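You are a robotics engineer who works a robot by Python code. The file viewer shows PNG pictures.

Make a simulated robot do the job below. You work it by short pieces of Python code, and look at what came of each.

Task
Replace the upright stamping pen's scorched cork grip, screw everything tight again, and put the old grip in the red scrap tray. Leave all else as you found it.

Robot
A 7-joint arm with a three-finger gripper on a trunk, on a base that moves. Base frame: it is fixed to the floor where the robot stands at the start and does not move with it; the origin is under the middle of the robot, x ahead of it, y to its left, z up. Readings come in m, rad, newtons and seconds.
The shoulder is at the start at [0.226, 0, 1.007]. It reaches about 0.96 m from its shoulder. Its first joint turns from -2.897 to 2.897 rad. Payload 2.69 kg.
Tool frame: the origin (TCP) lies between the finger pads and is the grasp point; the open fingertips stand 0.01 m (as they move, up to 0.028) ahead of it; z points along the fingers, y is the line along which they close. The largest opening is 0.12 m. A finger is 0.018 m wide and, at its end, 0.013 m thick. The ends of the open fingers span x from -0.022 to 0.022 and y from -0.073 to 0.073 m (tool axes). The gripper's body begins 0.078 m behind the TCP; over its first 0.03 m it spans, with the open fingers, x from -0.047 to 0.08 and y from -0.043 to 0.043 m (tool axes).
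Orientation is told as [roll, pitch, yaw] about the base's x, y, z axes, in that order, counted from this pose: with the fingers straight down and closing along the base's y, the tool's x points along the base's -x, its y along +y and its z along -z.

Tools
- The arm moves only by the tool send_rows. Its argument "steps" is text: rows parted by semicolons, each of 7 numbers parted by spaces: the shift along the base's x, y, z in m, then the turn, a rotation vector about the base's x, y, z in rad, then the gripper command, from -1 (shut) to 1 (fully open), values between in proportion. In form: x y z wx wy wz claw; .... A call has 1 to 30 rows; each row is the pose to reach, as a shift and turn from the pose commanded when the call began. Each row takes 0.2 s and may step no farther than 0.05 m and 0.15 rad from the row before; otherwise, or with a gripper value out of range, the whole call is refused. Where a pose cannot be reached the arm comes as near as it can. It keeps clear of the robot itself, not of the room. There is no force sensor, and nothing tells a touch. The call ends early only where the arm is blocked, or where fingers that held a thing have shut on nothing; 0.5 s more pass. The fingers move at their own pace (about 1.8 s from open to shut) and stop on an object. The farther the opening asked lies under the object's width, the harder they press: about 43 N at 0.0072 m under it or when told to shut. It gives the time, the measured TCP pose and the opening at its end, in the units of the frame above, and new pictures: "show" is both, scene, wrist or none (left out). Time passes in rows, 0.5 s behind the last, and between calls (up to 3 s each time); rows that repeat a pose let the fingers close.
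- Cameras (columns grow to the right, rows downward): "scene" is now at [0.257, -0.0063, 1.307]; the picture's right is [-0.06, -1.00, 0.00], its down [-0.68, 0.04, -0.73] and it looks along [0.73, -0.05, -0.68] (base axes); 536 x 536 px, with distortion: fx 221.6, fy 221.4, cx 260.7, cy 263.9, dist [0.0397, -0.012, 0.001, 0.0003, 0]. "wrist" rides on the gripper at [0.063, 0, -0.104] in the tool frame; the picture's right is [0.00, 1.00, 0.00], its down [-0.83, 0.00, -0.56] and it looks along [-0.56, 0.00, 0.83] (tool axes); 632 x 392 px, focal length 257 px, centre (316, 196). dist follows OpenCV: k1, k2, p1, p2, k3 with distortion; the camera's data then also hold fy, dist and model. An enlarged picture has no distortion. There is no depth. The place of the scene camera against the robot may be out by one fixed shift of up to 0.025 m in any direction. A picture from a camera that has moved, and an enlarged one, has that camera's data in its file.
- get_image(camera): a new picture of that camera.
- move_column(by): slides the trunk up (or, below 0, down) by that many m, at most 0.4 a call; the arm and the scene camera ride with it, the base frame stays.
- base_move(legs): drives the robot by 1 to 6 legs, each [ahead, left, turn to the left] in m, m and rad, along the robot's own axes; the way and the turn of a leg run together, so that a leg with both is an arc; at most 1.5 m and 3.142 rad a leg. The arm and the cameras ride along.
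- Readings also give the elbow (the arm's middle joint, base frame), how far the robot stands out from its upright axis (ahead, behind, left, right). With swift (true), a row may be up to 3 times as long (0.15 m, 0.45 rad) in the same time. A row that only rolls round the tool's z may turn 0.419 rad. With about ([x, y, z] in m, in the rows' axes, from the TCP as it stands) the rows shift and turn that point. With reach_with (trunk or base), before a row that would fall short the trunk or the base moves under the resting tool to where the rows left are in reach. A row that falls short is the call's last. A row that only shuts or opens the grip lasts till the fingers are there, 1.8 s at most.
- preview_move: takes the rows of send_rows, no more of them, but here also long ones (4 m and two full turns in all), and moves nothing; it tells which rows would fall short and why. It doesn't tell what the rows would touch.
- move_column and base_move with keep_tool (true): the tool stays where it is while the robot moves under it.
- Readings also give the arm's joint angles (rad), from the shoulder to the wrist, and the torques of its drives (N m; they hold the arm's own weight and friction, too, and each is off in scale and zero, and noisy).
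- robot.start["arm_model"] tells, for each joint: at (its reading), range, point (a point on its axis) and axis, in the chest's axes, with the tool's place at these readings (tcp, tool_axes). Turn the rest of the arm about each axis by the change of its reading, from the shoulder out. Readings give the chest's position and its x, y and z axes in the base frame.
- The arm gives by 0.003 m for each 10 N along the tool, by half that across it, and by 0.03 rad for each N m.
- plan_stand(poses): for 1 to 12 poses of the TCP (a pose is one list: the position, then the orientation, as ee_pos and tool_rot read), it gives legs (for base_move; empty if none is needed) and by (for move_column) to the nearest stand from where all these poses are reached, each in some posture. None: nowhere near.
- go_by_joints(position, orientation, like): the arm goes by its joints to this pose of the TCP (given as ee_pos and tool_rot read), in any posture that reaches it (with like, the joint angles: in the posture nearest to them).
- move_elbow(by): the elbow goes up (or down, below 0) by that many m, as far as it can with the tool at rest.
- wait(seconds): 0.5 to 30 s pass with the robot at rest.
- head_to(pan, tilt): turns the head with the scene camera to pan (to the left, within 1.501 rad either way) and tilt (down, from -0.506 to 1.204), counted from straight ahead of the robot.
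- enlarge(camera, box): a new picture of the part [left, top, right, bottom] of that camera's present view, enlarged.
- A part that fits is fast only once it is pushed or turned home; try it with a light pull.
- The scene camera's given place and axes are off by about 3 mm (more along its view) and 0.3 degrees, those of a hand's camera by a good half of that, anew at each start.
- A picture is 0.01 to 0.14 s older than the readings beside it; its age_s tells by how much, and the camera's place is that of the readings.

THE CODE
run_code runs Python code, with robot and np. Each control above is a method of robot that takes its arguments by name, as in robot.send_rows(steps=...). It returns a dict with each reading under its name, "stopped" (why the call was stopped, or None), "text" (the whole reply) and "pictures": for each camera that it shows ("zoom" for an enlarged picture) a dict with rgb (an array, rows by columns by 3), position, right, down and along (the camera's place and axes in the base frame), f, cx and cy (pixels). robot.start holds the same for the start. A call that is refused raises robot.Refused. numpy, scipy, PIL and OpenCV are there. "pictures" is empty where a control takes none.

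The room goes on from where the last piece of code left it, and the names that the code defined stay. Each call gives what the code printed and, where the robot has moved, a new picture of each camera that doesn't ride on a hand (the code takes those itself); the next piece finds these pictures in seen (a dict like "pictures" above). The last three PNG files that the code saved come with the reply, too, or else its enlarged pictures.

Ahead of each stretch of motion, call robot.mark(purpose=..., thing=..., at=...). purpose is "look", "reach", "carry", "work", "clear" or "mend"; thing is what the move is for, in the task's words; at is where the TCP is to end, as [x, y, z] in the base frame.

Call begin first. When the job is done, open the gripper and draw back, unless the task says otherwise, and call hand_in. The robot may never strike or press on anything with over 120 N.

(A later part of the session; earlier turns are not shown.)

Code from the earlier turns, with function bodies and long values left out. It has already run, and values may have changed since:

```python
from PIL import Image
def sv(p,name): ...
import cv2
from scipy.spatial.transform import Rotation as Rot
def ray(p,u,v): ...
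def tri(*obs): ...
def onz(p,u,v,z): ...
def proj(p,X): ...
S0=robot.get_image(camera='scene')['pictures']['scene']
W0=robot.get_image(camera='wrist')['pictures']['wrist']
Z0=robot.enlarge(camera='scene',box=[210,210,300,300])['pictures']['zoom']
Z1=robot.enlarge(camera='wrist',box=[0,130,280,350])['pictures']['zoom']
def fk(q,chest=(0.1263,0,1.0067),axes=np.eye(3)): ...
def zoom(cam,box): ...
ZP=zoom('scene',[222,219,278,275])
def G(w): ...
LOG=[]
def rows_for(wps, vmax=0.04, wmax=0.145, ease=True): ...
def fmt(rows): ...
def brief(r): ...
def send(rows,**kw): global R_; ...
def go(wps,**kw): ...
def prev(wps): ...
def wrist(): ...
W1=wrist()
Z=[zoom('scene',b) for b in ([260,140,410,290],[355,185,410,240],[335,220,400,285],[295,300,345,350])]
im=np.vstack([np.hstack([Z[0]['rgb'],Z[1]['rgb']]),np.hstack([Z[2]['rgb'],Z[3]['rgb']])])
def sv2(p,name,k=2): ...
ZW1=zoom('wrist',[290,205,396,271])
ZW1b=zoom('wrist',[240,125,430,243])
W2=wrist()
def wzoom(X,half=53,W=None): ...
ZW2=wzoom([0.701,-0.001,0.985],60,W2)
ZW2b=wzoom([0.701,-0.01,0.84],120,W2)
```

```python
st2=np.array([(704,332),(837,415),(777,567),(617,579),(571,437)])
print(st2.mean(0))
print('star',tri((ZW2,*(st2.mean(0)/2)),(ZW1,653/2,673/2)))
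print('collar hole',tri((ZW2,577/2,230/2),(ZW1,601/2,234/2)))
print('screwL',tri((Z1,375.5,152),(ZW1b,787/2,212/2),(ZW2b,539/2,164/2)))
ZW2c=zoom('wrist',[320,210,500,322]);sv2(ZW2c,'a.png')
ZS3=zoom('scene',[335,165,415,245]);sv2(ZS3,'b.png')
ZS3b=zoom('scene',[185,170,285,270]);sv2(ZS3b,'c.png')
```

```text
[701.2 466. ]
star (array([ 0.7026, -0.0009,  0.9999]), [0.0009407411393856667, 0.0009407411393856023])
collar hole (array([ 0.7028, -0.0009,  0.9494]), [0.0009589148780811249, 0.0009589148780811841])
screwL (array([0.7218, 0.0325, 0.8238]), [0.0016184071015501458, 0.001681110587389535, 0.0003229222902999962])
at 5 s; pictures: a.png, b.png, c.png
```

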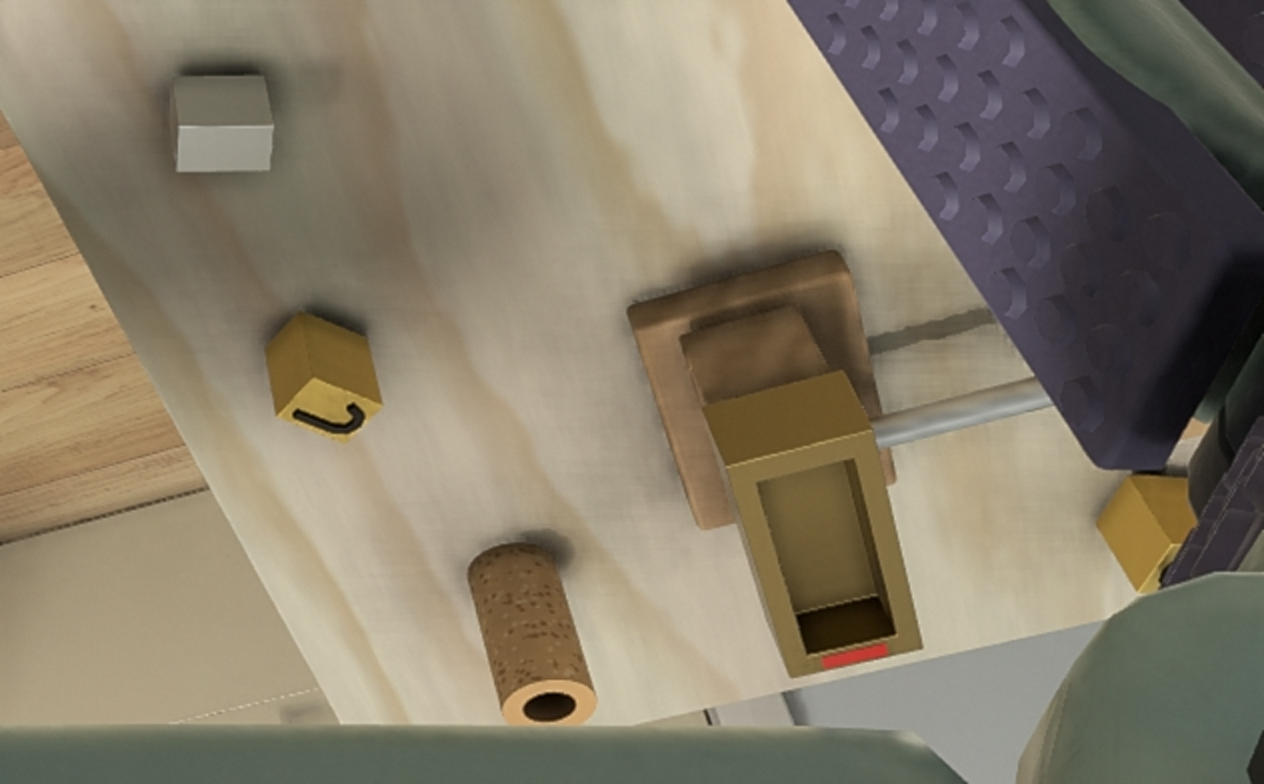

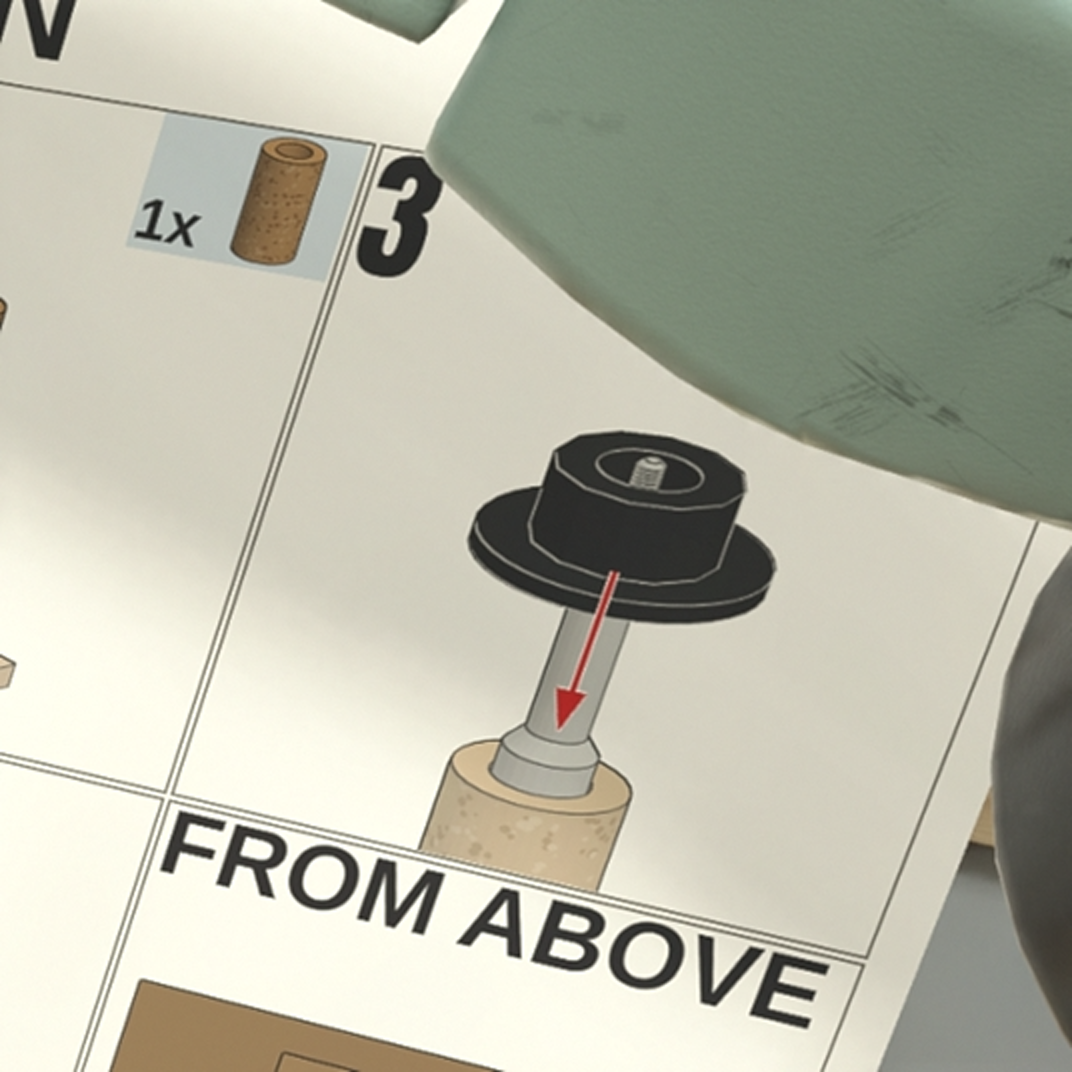

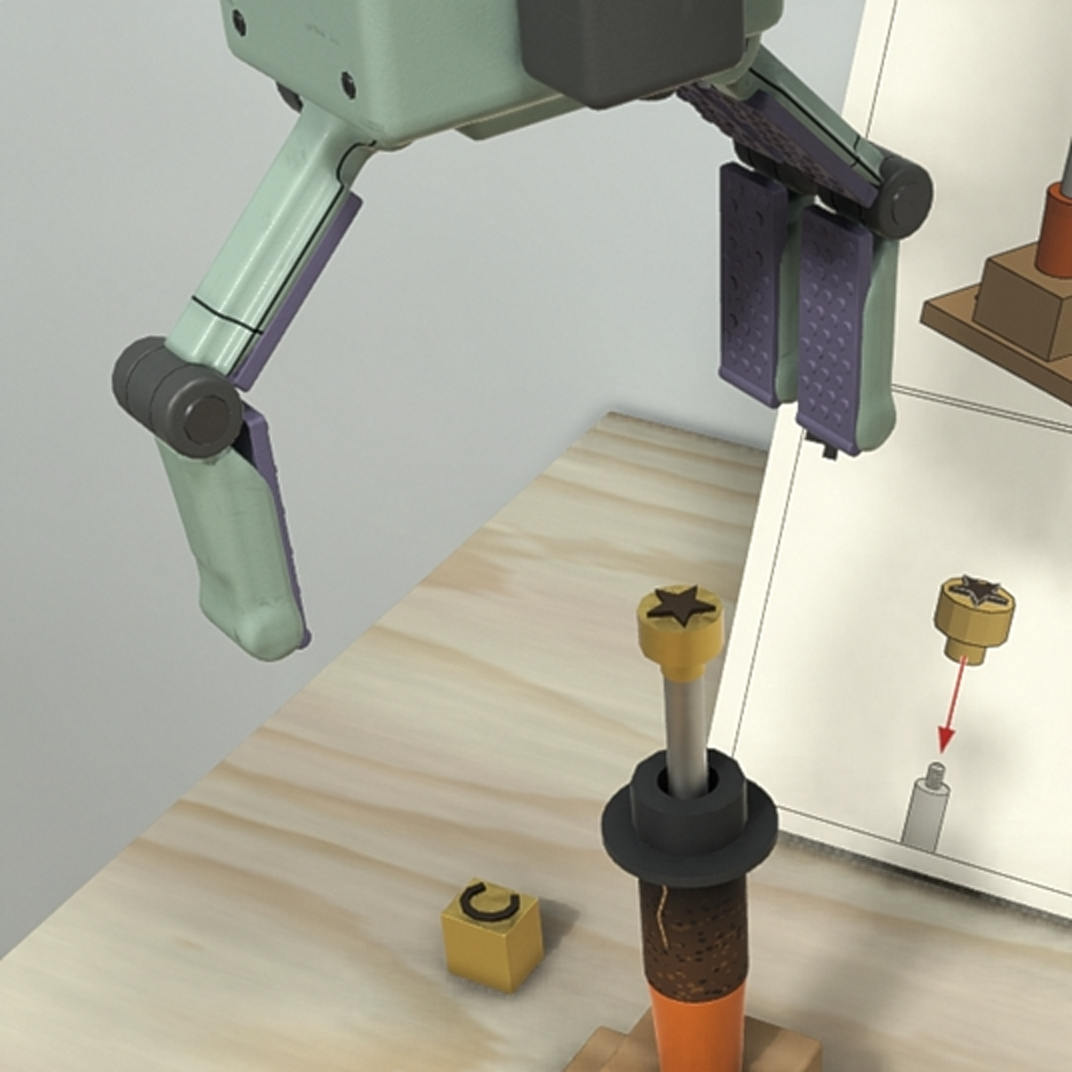

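```python
robot.mark(purpose='reach',thing='star head of the stamping pen',at=[0.7026,-0.001,1.01])
r=go([([0.7026,-0.001,1.042],-3.9,G(0.06))])
W3=wrist();sv2(W3,'a.png')
ZW3=wzoom([0.7026,-0.001,0.98],70,W3);sv2(ZW3,'b.png')
ZW3b=wzoom([0.701,-0.0,0.86],130,W3);sv2(ZW3b,'c.png')
```

```text
cmd [ 0.7026 -0.001   1.042 ] -3.9 2.383
t 7.7 pos [0.7016, -0.0009, 1.0426] rot [0.002, -0.003, 2.379] w 0.0605 
 q [0.935, 2.07, -1.309, 1.614, -1.044, 1.78, 1.564] 
 tq [-0.07, 14.98, 8.63, -4.57, -0.12, -0.02, -0.12] elbow [0.437, -0.2304, 1.187] chest [0.1263, 0.0, 1.0065] stopped None
at 8 s; pictures: scene, a.png, b.png, c.png
```

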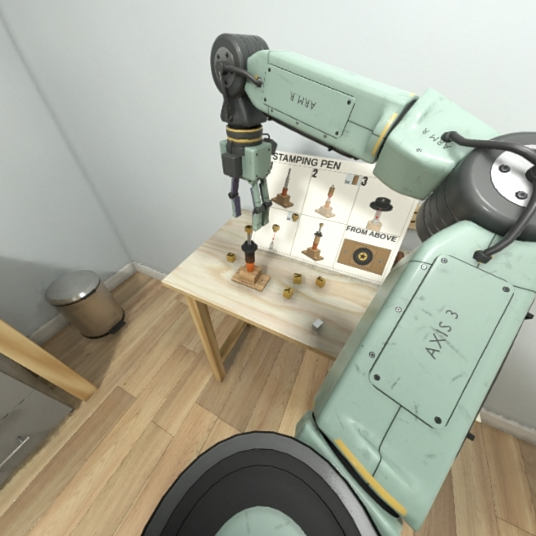

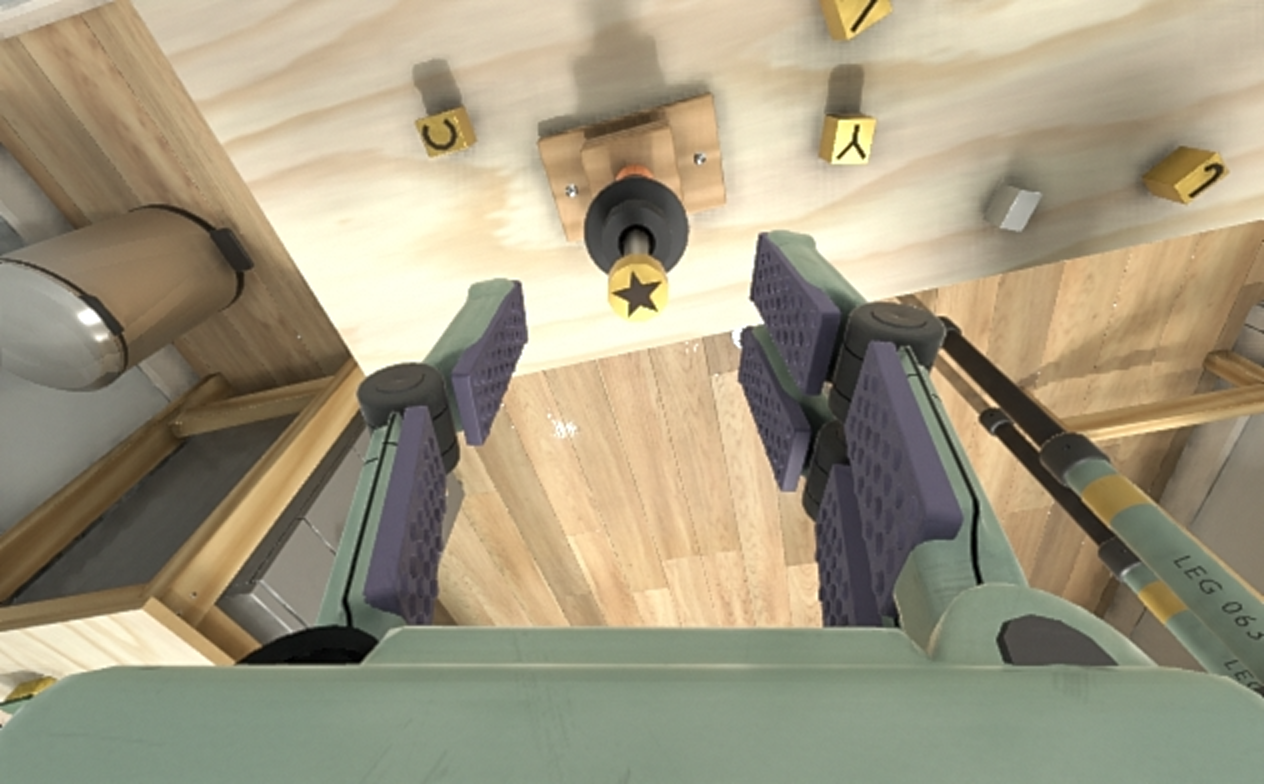

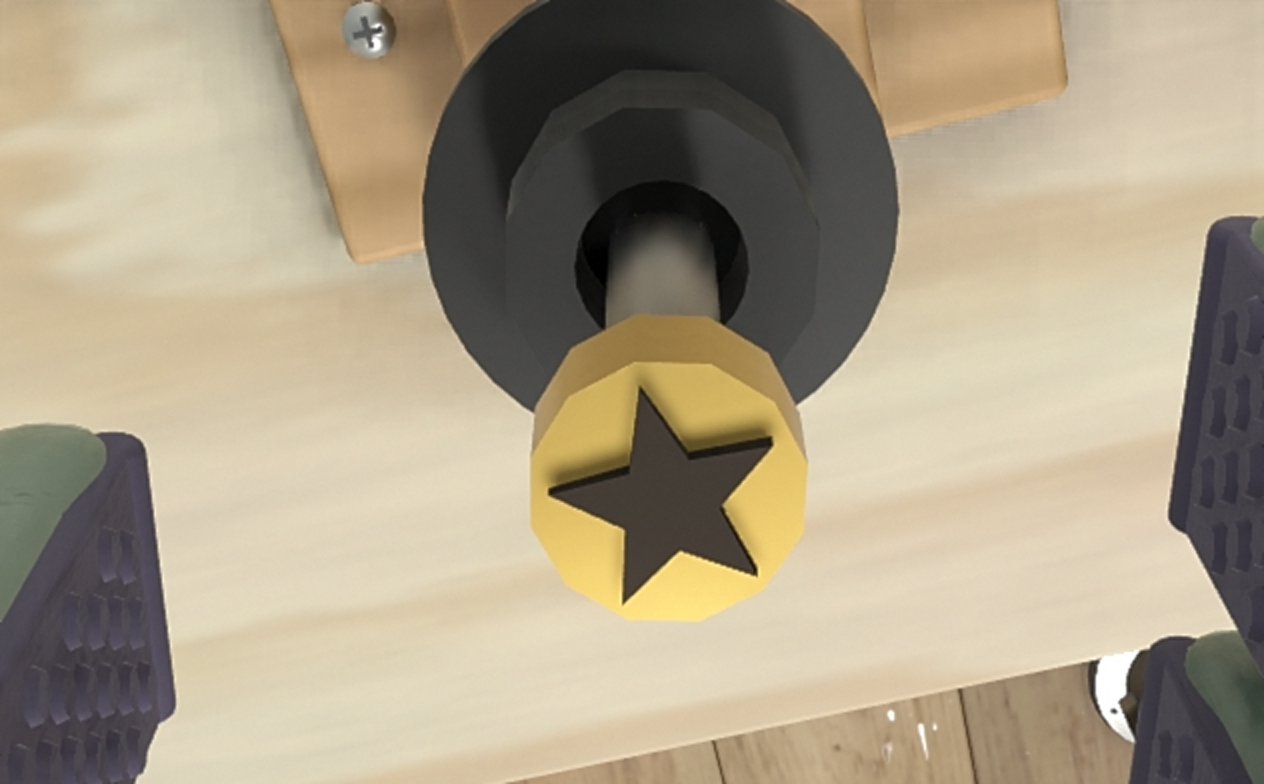

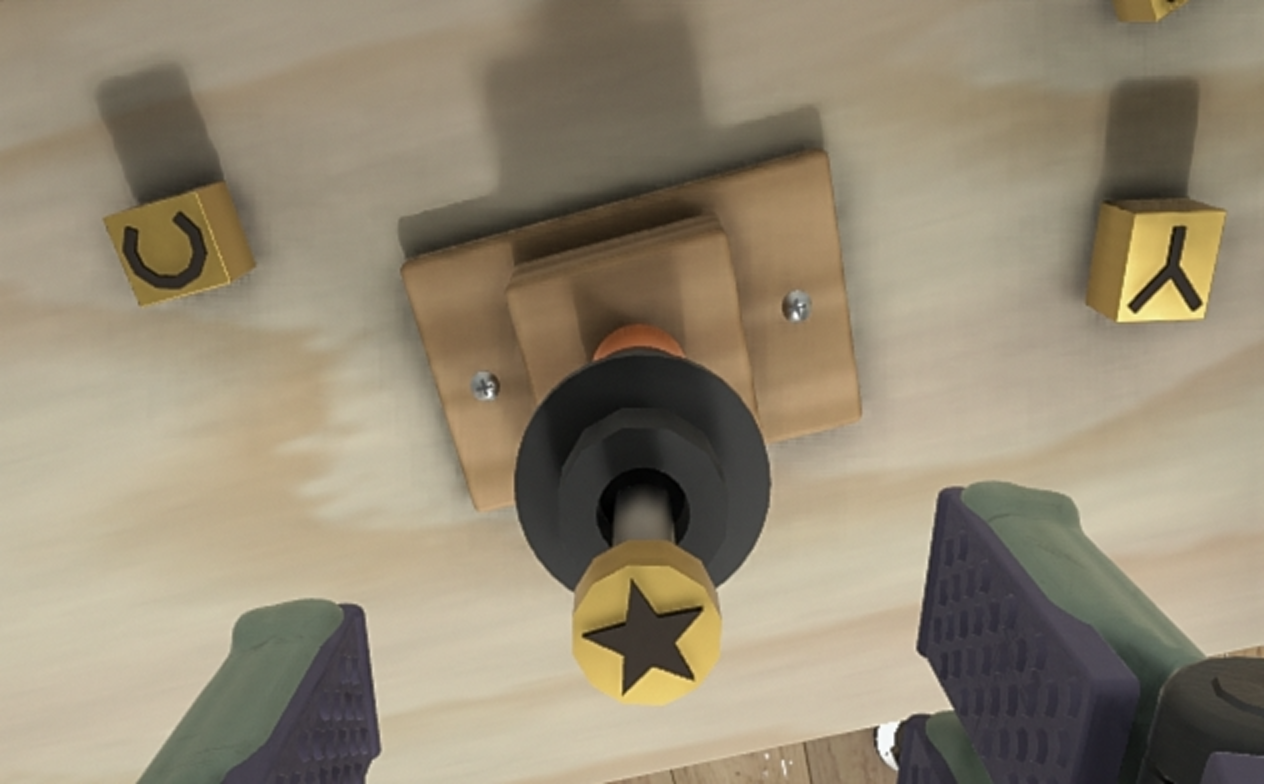

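```python
from scipy.optimize import least_squares
ZR=zoom('scene',[340,230,480,370]);ZR.update({k:S0[k] for k in ('position','right','down','along')})
ZG=zoom('scene',[295,300,345,350])
h=lambda p,u,v:(p,u/2,v/2)
OBS=dict(
star=[h(ZP,507.8,147.6),h(ZW1,653,673),h(ZW2,701.2,466),h(ZW3,668.8,502.6)],
hole=[h(ZP,522,462),h(ZW1,601,234),h(ZW2,577,231),h(ZW3,662,268)],
sL=[(Z1,375.5,152),h(ZW1b,787,212),h(ZW2b,539,164),h(ZW3b,484,387)],
sR=[(Z0,314,424),h(ZW1b,464,357),h(ZW3b,798,307)],
Y=[(Z0,467,477),(Z1,153,68),h(ZW1b,126,501),h(ZW3b,1173,269),h(W2,740,342)],
A=[h(ZP,142,637),h(ZW3b,105,217),h(ZW1b,1200,315)],
B=[h(ZP,254,672),h(ZW3b,198,192),h(ZW1b,1099,358)],
C=[h(ZP,198,737),h(ZW3b,231,282),h(ZW1b,1073,290)],
D=[h(ZP,82,700),h(ZW3b,141,305),h(ZW1b,1179,247)],
Cb=[h(ZP,207,843),h(ZW3b,254,267),h(ZW1b,1045,241)],
cork=[(ZR,338,461),h(ZW2c,549,706)],
g1=[(ZG,789-536,736-536),h(ZW2c,273,125)],
g3=[(ZG,775-536,838-536),h(ZW2c,177,172)],
)
def isscene(p): return p['position'][2]>1.22 and p['position'][0]<0.42
def corr(p,cal,extra=None):
    R=np.array([p['right'],p['down'],p['along']]).T
    c=cal[6:12] if isscene(p) else cal[:6]
    if extra is not None: c=c+extra
    q=dict(p);q['position']=np.array(p['position'])+R@c[:3]
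    R2=R@Rot.from_rotvec(c[3:]).as_matrix()
    q['right'],q['down'],q['along']=R2.T
    return q
def bundle(OBS):
    names=list(OBS);views=[]
    key=lambda p:tuple(np.round(p['position'],4))
    for n in names:
        for p,u,v in OBS[n]:
            if key(p) not in views: views.append(key(p))
    X0=np.concatenate([np.zeros(12+6*len(views))]+[tri(*OBS[n])[0] for n in names])
    nv=len(views)
    def res(x,show=False):
        cal=x[:12];ex=x[12:12+6*nv].reshape(-1,6);P=x[12+6*nv:].reshape(-1,3);out=[]
        for n,X in zip(names,P):
            for p,u,v in OBS[n]:
                e=(proj(corr(p,cal,ex[views.index(key(p))]),X)-[u,v])
                if show: print(n,np.round(e,1),end=' | ')
                out+=list(e/0.8)
        out+=list(cal/np.array([.0015,.0015,.0025,.003,.003,.003,.015,.015,.015,.005,.005,.005]))
        out+=list((ex/np.array([.0003]*3+[.0015]*3)).ravel())
        return np.array(out)
    s=least_squares(res,X0,x_scale=1e-3);res(s.x,True)
    cov=np.linalg.inv(s.jac.T@s.jac);sd=np.sqrt(np.diag(cov))
    print('\ncost',s.cost,'cal',s.x[:12],'\nsd',sd[:12]);print(s.x[12:12+6*nv].reshape(-1,6))
    P=dict(zip(names,s.x[12+6*nv:].reshape(-1,3)))
    for n,d in zip(names,sd[12+6*nv:].reshape(-1,3)): print(n,P[n],d)
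    return s.x[:12],P
CAL,PTS=bundle(OBS)
```

```text
star [ 0.  -0.2] | star [-0.1 -0.3] | star [ 0.3 -0.2] | star [0.1 0.3] | hole [-0.1  0.2] | hole [-0.2  0.4] | hole [-0.4 -0.1] | hole [-0.1 -0.2] | sL [0.1 0.2] | sL [ 0.7 -0.1] | sL [-0.2  0.2] | sL [ 0.7 -0.3] | sR [-0.3  0.3] | sR [0.1 0.4] | sR [ 0.1 -0. ] | Y [ 0.4 -0.4] | Y [ 0.3 -0.3] | Y [-0.3 -0.2] | Y [-0.4  0.3] | Y [1.3 0.4] | A [0.3 0.2] | A [-0.4  0.3] | A [-0.   0.1] | B [0.2 0.1] | B [-0.7  0.3] | B [-0.3  0.1] | C [-0.5  0.3] | C [ 0.2 -0.2] | C [-0.   0.6] | D [ 0.2 -0.1] | D [-0.3  0.1] | D [-0.3 -0.3] | Cb [-0.1 -0.5] | Cb [ 0.8 -0.4] | Cb [ 0.3 -0.6] | cork [-0.1  0.1] | cork [0.1 0.1] | g1 [-0.3  0.2] | g1 [0.7 0.4] | g3 [ 0.4 -0.2] | g3 [-0.8 -0.5] | 
cost 11.68651001943878 cal [-0.0011  0.0007  0.001  -0.0033 -0.0004  0.0013 -0.0033  0.009   0.0057
 -0.0023 -0.0012  0.    ] 
sd [0.0004 0.0012 0.0018 0.0018 0.0016 0.002  0.0015 0.0024 0.0037 0.0032
 0.0027 0.0029]
[[-0.     -0.      0.      0.     -0.      0.0001]
 [-0.0002  0.0001  0.0001 -0.0009 -0.0014  0.0006]
 [ 0.0001 -0.0002 -0.0001  0.0002  0.0007 -0.0005]
 [ 0.      0.0001  0.     -0.0003 -0.0003 -0.0001]
 [ 0.0001 -0.      0.      0.0001  0.0009  0.0004]
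 [ 0.      0.     -0.     -0.0001 -0.0001 -0.    ]
 [ 0.      0.      0.     -0.0001  0.     -0.0001]]
star [ 0.7009 -0.0009  1.002 ] [0.0004 0.0003 0.0021]
hole [ 0.7009 -0.0009  0.9528] [0.0004 0.0004 0.0022]
sL [0.72   0.0324 0.8287] [0.0006 0.0004 0.0027]
sR [ 0.6815 -0.0343  0.829 ] [0.0005 0.0006 0.0027]
Y [ 0.6332 -0.0998  0.8428] [0.0005 0.0009 0.0026]
A [0.8024 0.064  0.8408] [0.001  0.0006 0.0026]
B [0.7912 0.0451 0.8417] [0.001  0.0005 0.0026]
C [0.7755 0.0541 0.8416] [0.0009 0.0005 0.0026]
D [0.7868 0.0732 0.841 ] [0.0009 0.0006 0.0026]
Cb [0.7756 0.0545 0.8185] [0.0009 0.0005 0.0027]
cork [ 0.4446 -0.3473  0.8627] [0.0018 0.0029 0.0031]
g1 [ 0.5445 -0.1578  0.8392] [0.0011 0.0016 0.003 ]
g3 [ 0.5199 -0.1487  0.8391] [0.0012 0.0015 0.003 ]
at 8 s; pictures: 046_zoom.png, 047_zoom.png
```

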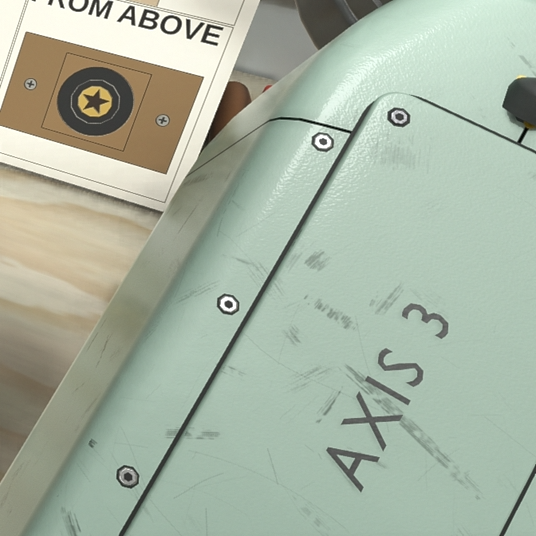

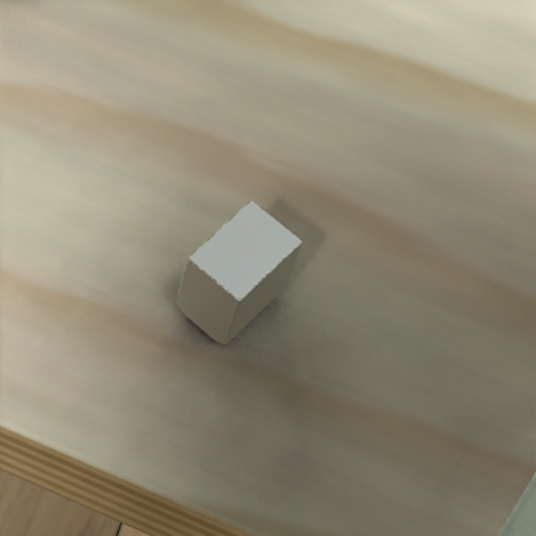

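```python
AX=np.array([0.7009,-0.0009])
C=lambda p:corr(p,CAL)
def front_z(p,u,v,r,ax=None):
    ax=AX if ax is None else ax
    o,d=ray(C(p),u,v);a=d[:2]@d[:2];b=2*d[:2]@(o[:2]-ax);c=(o[:2]-ax)@(o[:2]-ax)-r*r
    t=(-b-np.sqrt(max(0,b*b-4*a*c)))/(2*a);return (o+t*d)[2]
def sil(p,u,v,ax=None):
    ax=AX if ax is None else ax
    o,d=ray(C(p),u,v);t=-(d[:2]@(o[:2]-ax))/(d[:2]@d[:2]);X=o+t*d
    return round(float(np.linalg.norm(X[:2]-ax)),4),round(float(X[2]),4)
for n,a,b in [('head',(433,165),(586,155)),('neck',(476,262),(553,258)),('shaft',(482,380),(555,380)),('hub',(420,470),(624,462)),('flange',(368,538),(683,528)),('cork',(444,800),(630,795)),('hole',(467,463),(577,461))]:
    print(n,sil(ZP,a[0]/2,a[1]/2),sil(ZP,b[0]/2,b[1]/2))
for n,u,v,r_ in [('head top',511,198,.0101),('head bot',513,259,.0101),('neck bot',515,288,.0052),('hub top',524,524,.0138),('hub bot',527,594,.0138),('flange bot',530,652,.0215),('cork bot',538,858,.0132),('orange bot',546,1022,.011)]:
    print(n,round(front_z(ZP,u/2,v/2,r_),4))
for pt in [(641,392),(773,445),(757,576),(623,605),(550,495)]:
    X=onz(C(ZW3),pt[0]/2,pt[1]/2,1.002)[:2]-AX;print('star pt',np.linalg.norm(X),np.degrees(np.arctan2(X[1],X[0])))
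for pt in [(637,362),(712,364),(774,402),(807,463),(803,532),(763,590),(697,622),(626,619),(565,584),(531,524)]:
    X=onz(C(ZW3),pt[0]/2,pt[1]/2,1.0005)[:2]-AX;print('head corner',np.linalg.norm(X),np.degrees(np.arctan2(X[1],X[0]))%30)
for pt in [(617,108),(700,108),(775,149),(818,222)]:
    X=onz(C(ZW3),pt[0]/2,pt[1]/2,0.9528)[:2]-AX;print('hub corner',np.linalg.norm(X),np.degrees(np.arctan2(X[1],X[0]))%30)
ZS4=zoom('scene',[215,185,285,255]);sv2(ZS4,'a.png')
ZW3c=zoom('wrist',[210,105,430,241]);sv2(ZW3c,'b.png')
```

```text
head (0.0094, 0.9999) (0.0096, 1.0005)
neck (0.0047, 0.985) (0.0051, 0.9851)
shaft (0.0047, 0.9665) (0.0047, 0.966)
hub (0.0135, 0.9525) (0.0134, 0.9524)
flange (0.021, 0.9419) (0.0211, 0.9414)
cork (0.0132, 0.8937) (0.0131, 0.893)
hole (0.0073, 0.9531) (0.0072, 0.9527)
head top 1.0013
head bot 0.9922
neck bot 0.9844
hub top 0.9533
hub bot 0.9416
flange bot 0.9381
cork bot 0.8936
orange bot 0.859
star pt 0.008176199063863748 -30.530147267044352
star pt 0.008155858406660737 -101.70641074476295
star pt 0.008056634898317979 -173.83070015415734
star pt 0.008019276267897672 113.95202848026695
star pt 0.007987547816612246 41.12825036062841
head corner 0.009676518010116692 29.006983078973846
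head corner 0.009731585253269621 29.572957762656245
head corner 0.009684793531326149 0.26668961250473444
head corner 0.009662633130927745 0.8924915567117608
head corner 0.009653496250029783 0.723362353839093
head corner 0.009667196768448181 0.17518493476416097
head corner 0.009691100460705562 29.081092234952592
head corner 0.009661773515060725 29.16773054011017
head corner 0.009654754278856911 29.046121596226314
head corner 0.009576229677232716 28.715919776020378
hub corner 0.013833411945718068 2.040338787591711
hub corner 0.013679662822004451 3.476818825787795
hub corner 0.013699720133959101 3.5948042467642267
hub corner 0.013738662530626718 3.464752001762875
at 8 s; pictures: a.png, b.png
```

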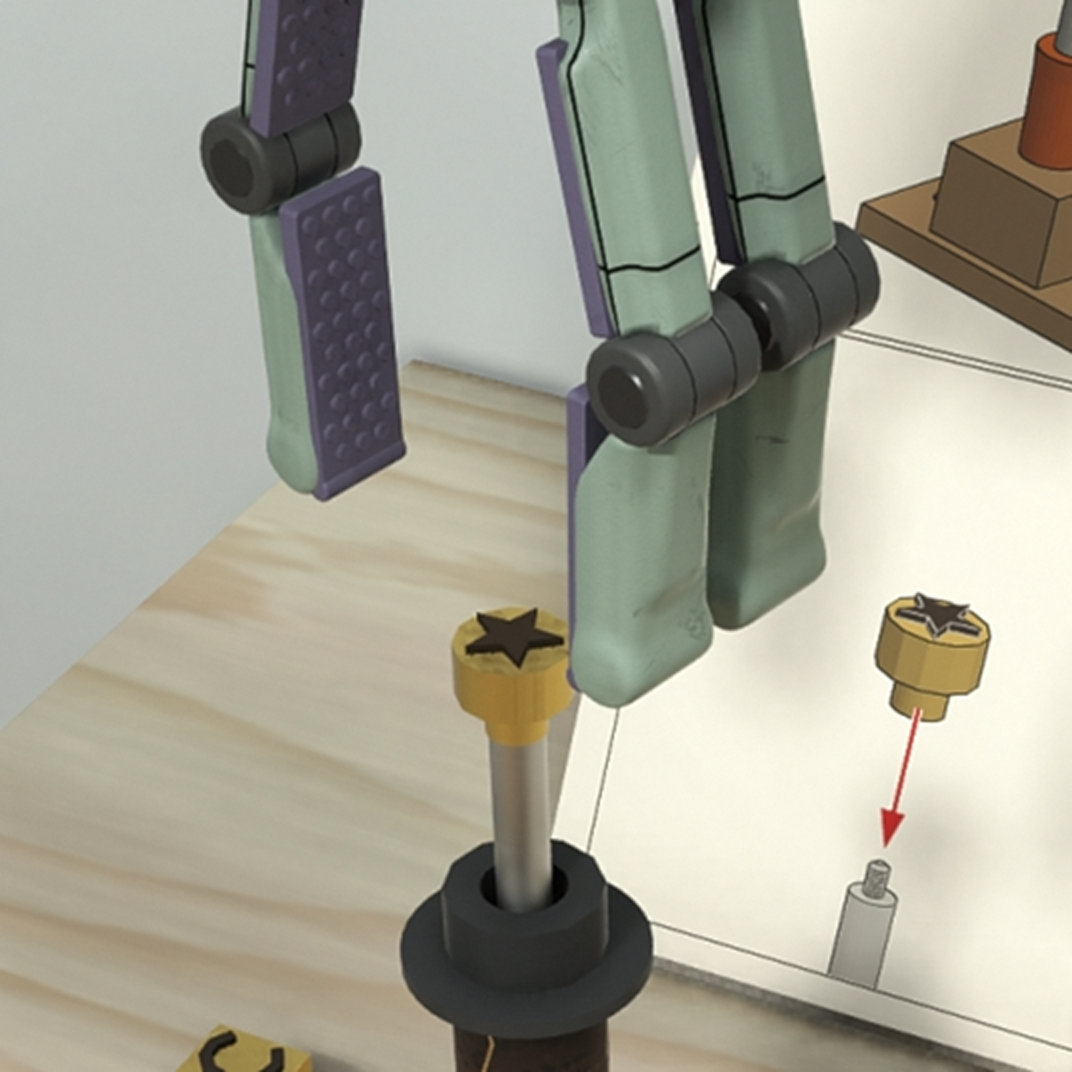

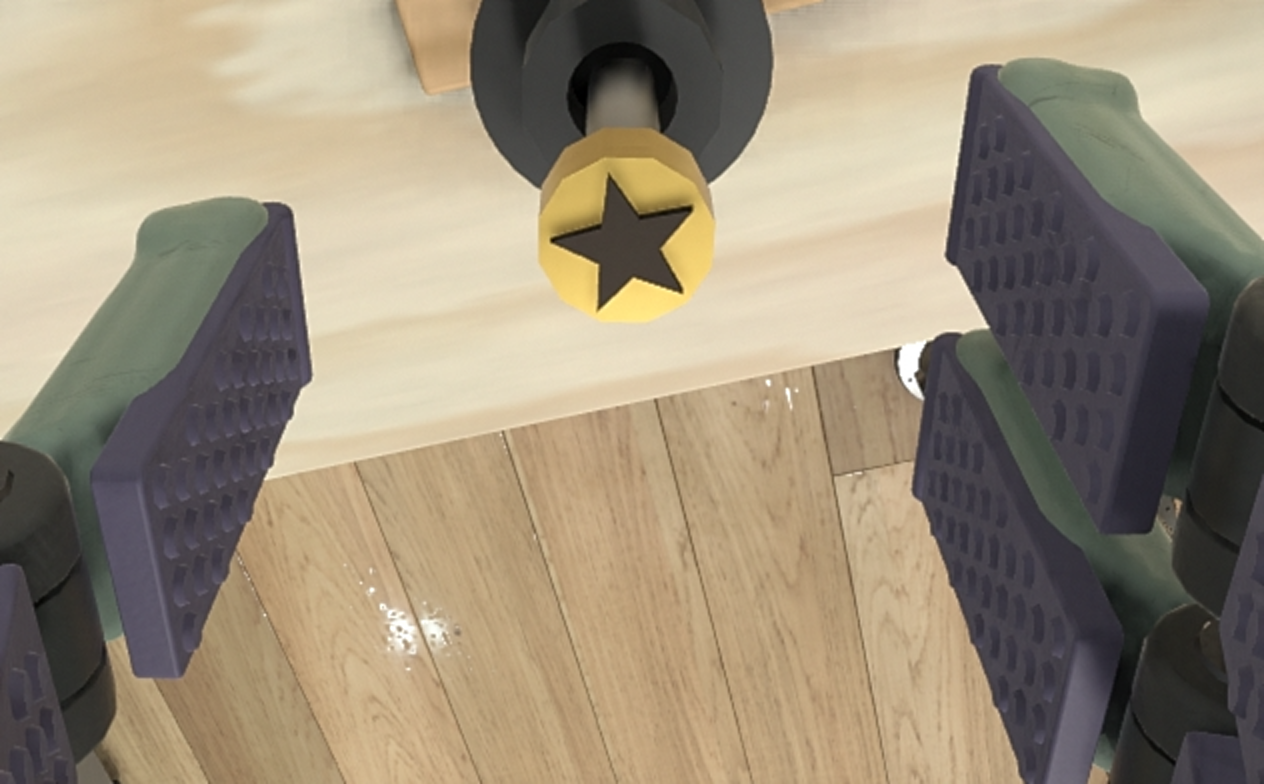

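```python
def toolR(r): return Rot.from_euler('xyz',r['tool_rot']).as_matrix()@np.diag([-1,1,-1.])
def intool(X,r): return toolR(r).T@(np.array(X)-np.array(r['ee_pos']))
for a,b in [((324,497),(289,208)),((406,453),(311,378)),((296,210),(143,478)),((379,173),(180,675))]:
    X,e=tri(h(C(ZS4),*a),h(C(ZW3c),*b));print(intool(X,R_),e)
def on_tool_y(p,u,v,y,r):
    o,d=ray(C(p),u,v);o=intool(o,r);d=toolR(r).T@d;return o+d*(y-o[1])/d[1]
for b,y in [((291,208),-.0302),((311,378),-.0302),((143,478),-.0302),((180,675),-.0302),((973,70),.0302),((947,256),.0302),((932,341),.0302),((914,494),.0302)]:
    print(on_tool_y(ZW3c,b[0]/2,b[1]/2,y,R_))
print(intool(W3['position'],R_),intool(C(W3)['position'],R_))
print(robot.get_image(camera='wrist')['text'])
```

```text
[ 0.0032 -0.0375  0.0349] [0.0047231972863711474, 0.004723197286371185]
[-0.0003 -0.0257  0.0168] [0.004018786764848252, 0.0040187867648482705]
[ 0.0023 -0.039  -0.0137] [0.00374856708691602, 0.0037485670869162836]
[ 0.0011 -0.0274 -0.0281] [0.0031666329478312865, 0.003166632947831371]
[ 0.0118 -0.0302  0.0214]
[-0.0054 -0.0302  0.021 ]
[ 0.0142 -0.0302 -0.0281]
[-0.0011 -0.0302 -0.0287]
[0.0238 0.0302 0.0237]
[0.0064 0.0302 0.0235]
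[-0.003   0.0302  0.0247]
[-0.0199  0.0302  0.0232]
[ 0.064  -0.0005 -0.1054] [ 0.0628 -0.0017 -0.105 ]
taken
at 8 s; pictures: none, as the robot has not moved
```

```python
for a,b in [((406,453),(290,209)),((326,498),(311,378)),((379,173),(143,478)),((296,210),(180,675))]:
    X,e=tri(h(C(ZS4),*a),h(C(ZW3c),*b));print(intool(X,R_),e)
print(toolR(R_).T@np.array([W3['right'],W3['down'],W3['along']]).T)
for (c,r),W in zip(LOG,[W1,W2,W3]): print(intool(W['position'],r), toolR(r).T@W['along'])
```

```text
[ 0.01   -0.0313  0.0256] [2.1021005970896413e-05, 2.1021005971002495e-05]
[-0.0078 -0.0313  0.0255] [4.878414329042237e-05, 4.87841432902676e-05]
[ 0.0098 -0.0328 -0.0211] [5.581099305445125e-06, 5.581099305273107e-06]
[-0.0072 -0.033  -0.0215] [0.00013035166131885454, 0.00013035166131890002]
[[ 0.0052 -0.8303 -0.5573]
 [ 0.9999  0.0045  0.0025]
 [ 0.0005 -0.5572  0.8303]]
[ 0.0625  0.0003 -0.1057] [-0.5564  0.004   0.8309]
[ 0.0617  0.0003 -0.1048] [-0.5562  0.003   0.8311]
[ 0.064  -0.0005 -0.1054] [-0.5573  0.0025  0.8303]
at 8 s; pictures: none, as the robot has not moved
```

```python
ZH=1.0155
robot.mark(purpose='reach',thing='star head of the stamping pen',at=[AX[0],AX[1],ZH])
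r=go([([AX[0],AX[1],ZH],-4.974,G(0.036))])
W4=wrist()
ZW4=wzoom([*AX,0.99],70,W4);sv2(ZW4,'b.png')
ZS5=zoom('scene',[222,205,278,261]);sv2(ZS5,'a.png')
def camtcp(W):
    R=np.array([W['right'],W['down'],W['along']]).T
    Rc=np.array([[0.0045,1,0.0005],[-0.8306,0.0045,-0.5568],[-0.5568,0.003,0.8306]]).T
    Rt=R@Rc.T
    return np.array(W['position'])-Rt@np.array([0.0627,0,-0.1052])
for W in (W0,W1,W2,W3,W4): print(camtcp(W))
print(2*proj(C(ZW4),PTS['star']))
```

```text
cmd [ 0.7009 -0.0009  1.0155] -4.974 1.309
t 9.8 pos [0.7001, -0.0004, 1.0175] rot [0.001, -0.003, 1.306] w 0.0363 
 q [0.944, 2.021, -1.316, 1.674, -1.087, 1.751, 2.667] 
 tq [-0.82, 15.71, 8.84, -4.19, -0.04, -0.03, -0.1] elbow [0.4408, -0.2407, 1.1724] chest [0.1262, -0.0001, 1.0062] stopped None
[0.5425 0.1892 1.026 ]
[0.6203 0.0803 1.0508]
[0.6748 0.0244 1.0505]
[ 0.7028 -0.0014  1.0428]
[ 0.7003 -0.0013  1.0171]
[649.5664 461.4564]
at 10 s; pictures: scene, b.png, a.png
```

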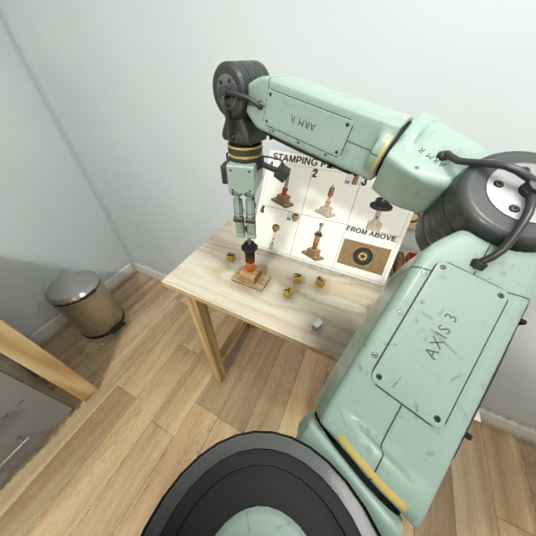

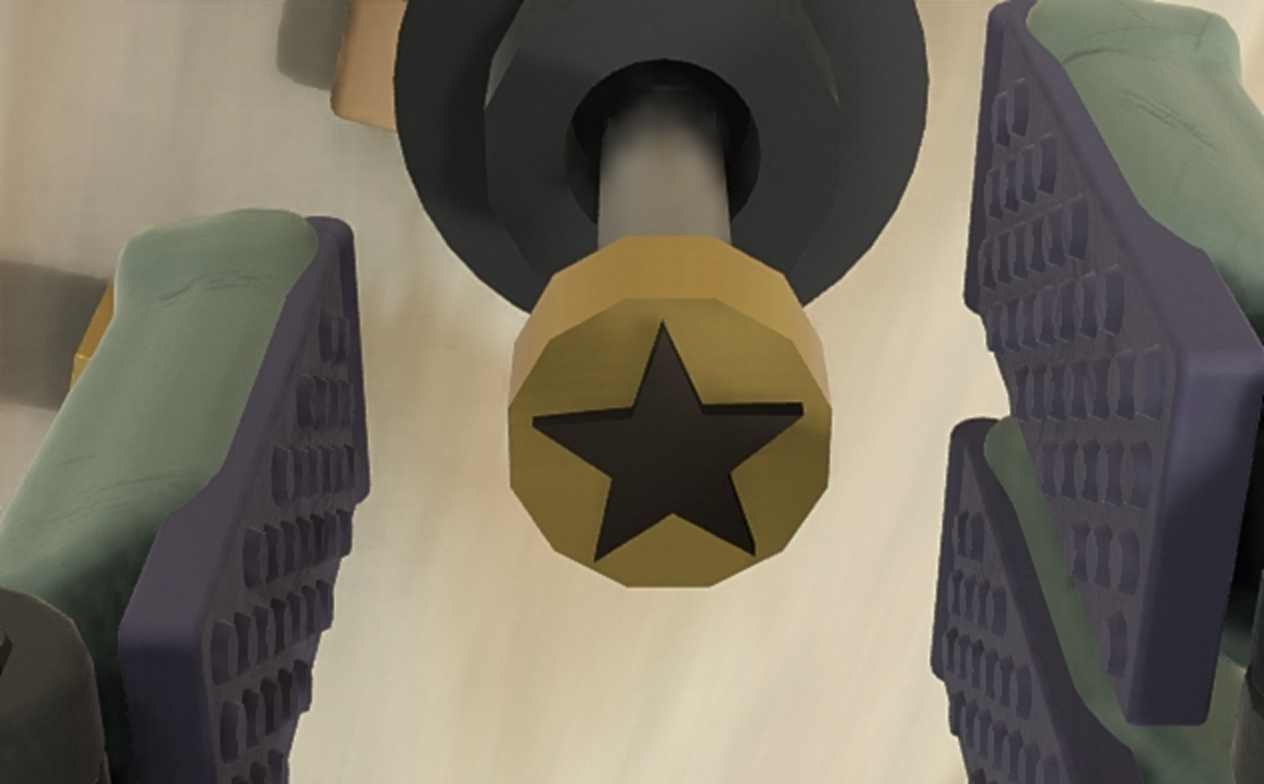

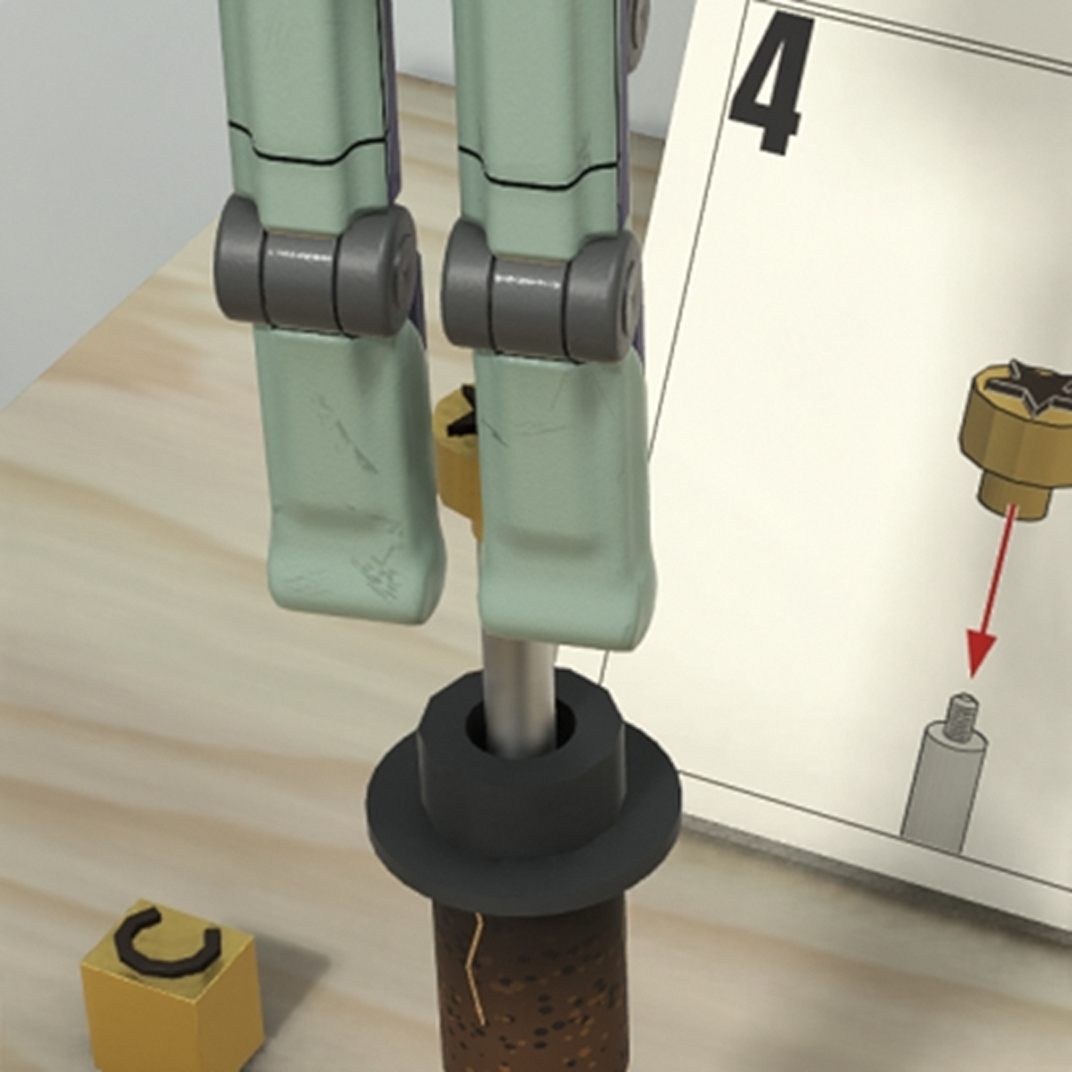

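```python
ZH=1.0148
robot.mark(purpose='work',thing='star head: unscrew it',at=[AX[0],AX[1],ZH])
P_=np.array([AX[0],AX[1],ZH])
r=send([(P_,-4.974,-1)]*4)
BOXW=[246,125,386,212]
def look2(tag='',sbox=(222,205,278,261),wbox=None):
    a=zoom('scene',sbox);b=zoom('wrist',wbox or BOXW)
    return a,b
def pair(a,b):
    B=cv2.resize(b['rgb'],(864,536),interpolation=cv2.INTER_CUBIC);return np.hstack([a['rgb'],B])
def show(name,*prs): Image.fromarray(np.vstack([pair(*p) for p in prs])).save(name)
L0=look2()
r=go([(None,-3.6,-1,0.04,0.2)])
L1=look2()
show('a.png',L0,L1)
```

```text
cmd [ 0.7009 -0.0009  1.0148] -4.974 1.309
t 11.3 pos [0.7016, 0.0003, 1.0158] rot [0.003, -0.003, 1.308] w 0.018 
 q [0.944, 2.019, -1.318, 1.677, -1.087, 1.749, 2.667] 
 tq [-0.34, 15.56, 8.95, -4.22, -0.18, 0.0, -0.06] elbow [0.4408, -0.2407, 1.1724] chest [0.1262, 0.0, 1.0062] stopped None
cmd [ 0.7009 -0.0009  1.0148] -3.6 2.683
t 13.2 pos [0.7012, 0.0007, 1.016] rot [0.001, -0.002, 2.686] w 0.018 
 q [0.906, 1.902, -1.222, 1.677, -1.185, 1.862, 1.346] 
 tq [1.0, 16.04, 9.11, -3.65, -0.41, 0.67, -0.1] elbow [0.4611, -0.2437, 1.1347] chest [0.1263, 0.0002, 1.0063] stopped None
at 13 s; pictures: scene, a.png
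```

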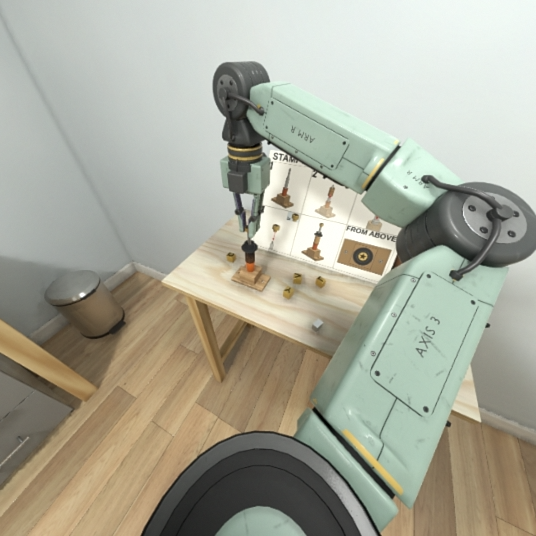

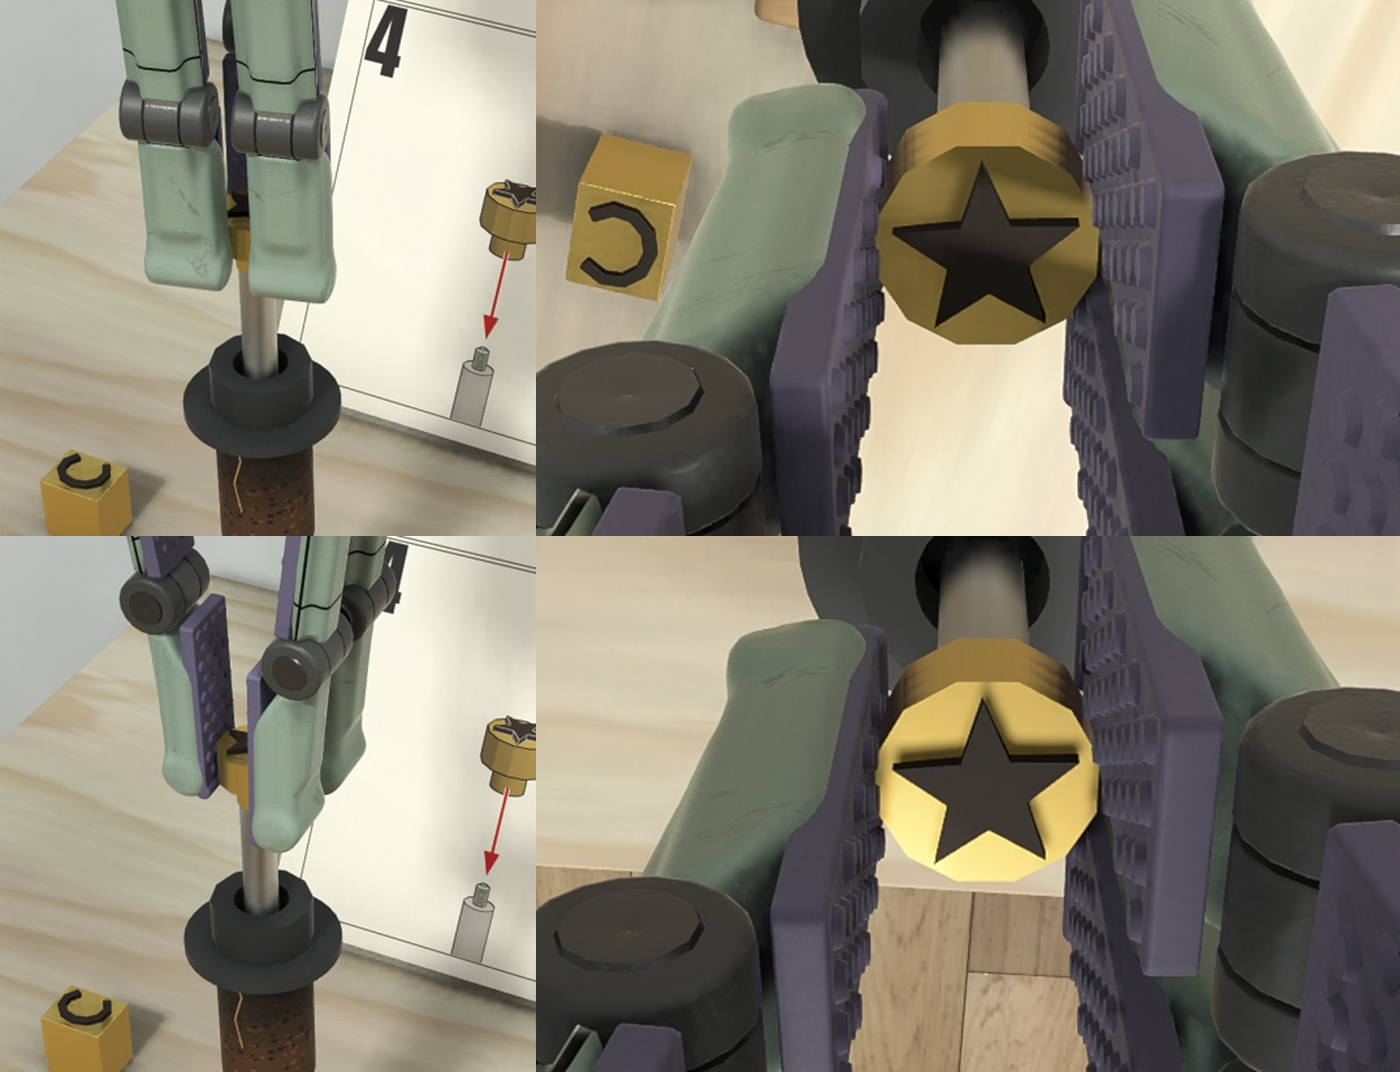

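```python
r=go([(None,0.5,-1,0.04,0.35)])
L2=look2()
show('a.png',L1,L2)
```

```text
cmd [ 0.7009 -0.0009  1.0148] 0.5 0.5
t 16.1 pos [0.7007, -0.0003, 1.0166] rot [0.0, -0.001, 0.499] w 0.018 
 q [0.888, 1.857, -1.183, 1.681, -1.225, 1.904, -2.733] 
 tq [-0.06, 15.77, 8.76, -2.0, -0.14, 0.18, -0.11] elbow [0.4669, -0.2454, 1.1229] chest [0.1262, 0.0, 1.0069] stopped None
at 16 s; pictures: scene, a.png
```

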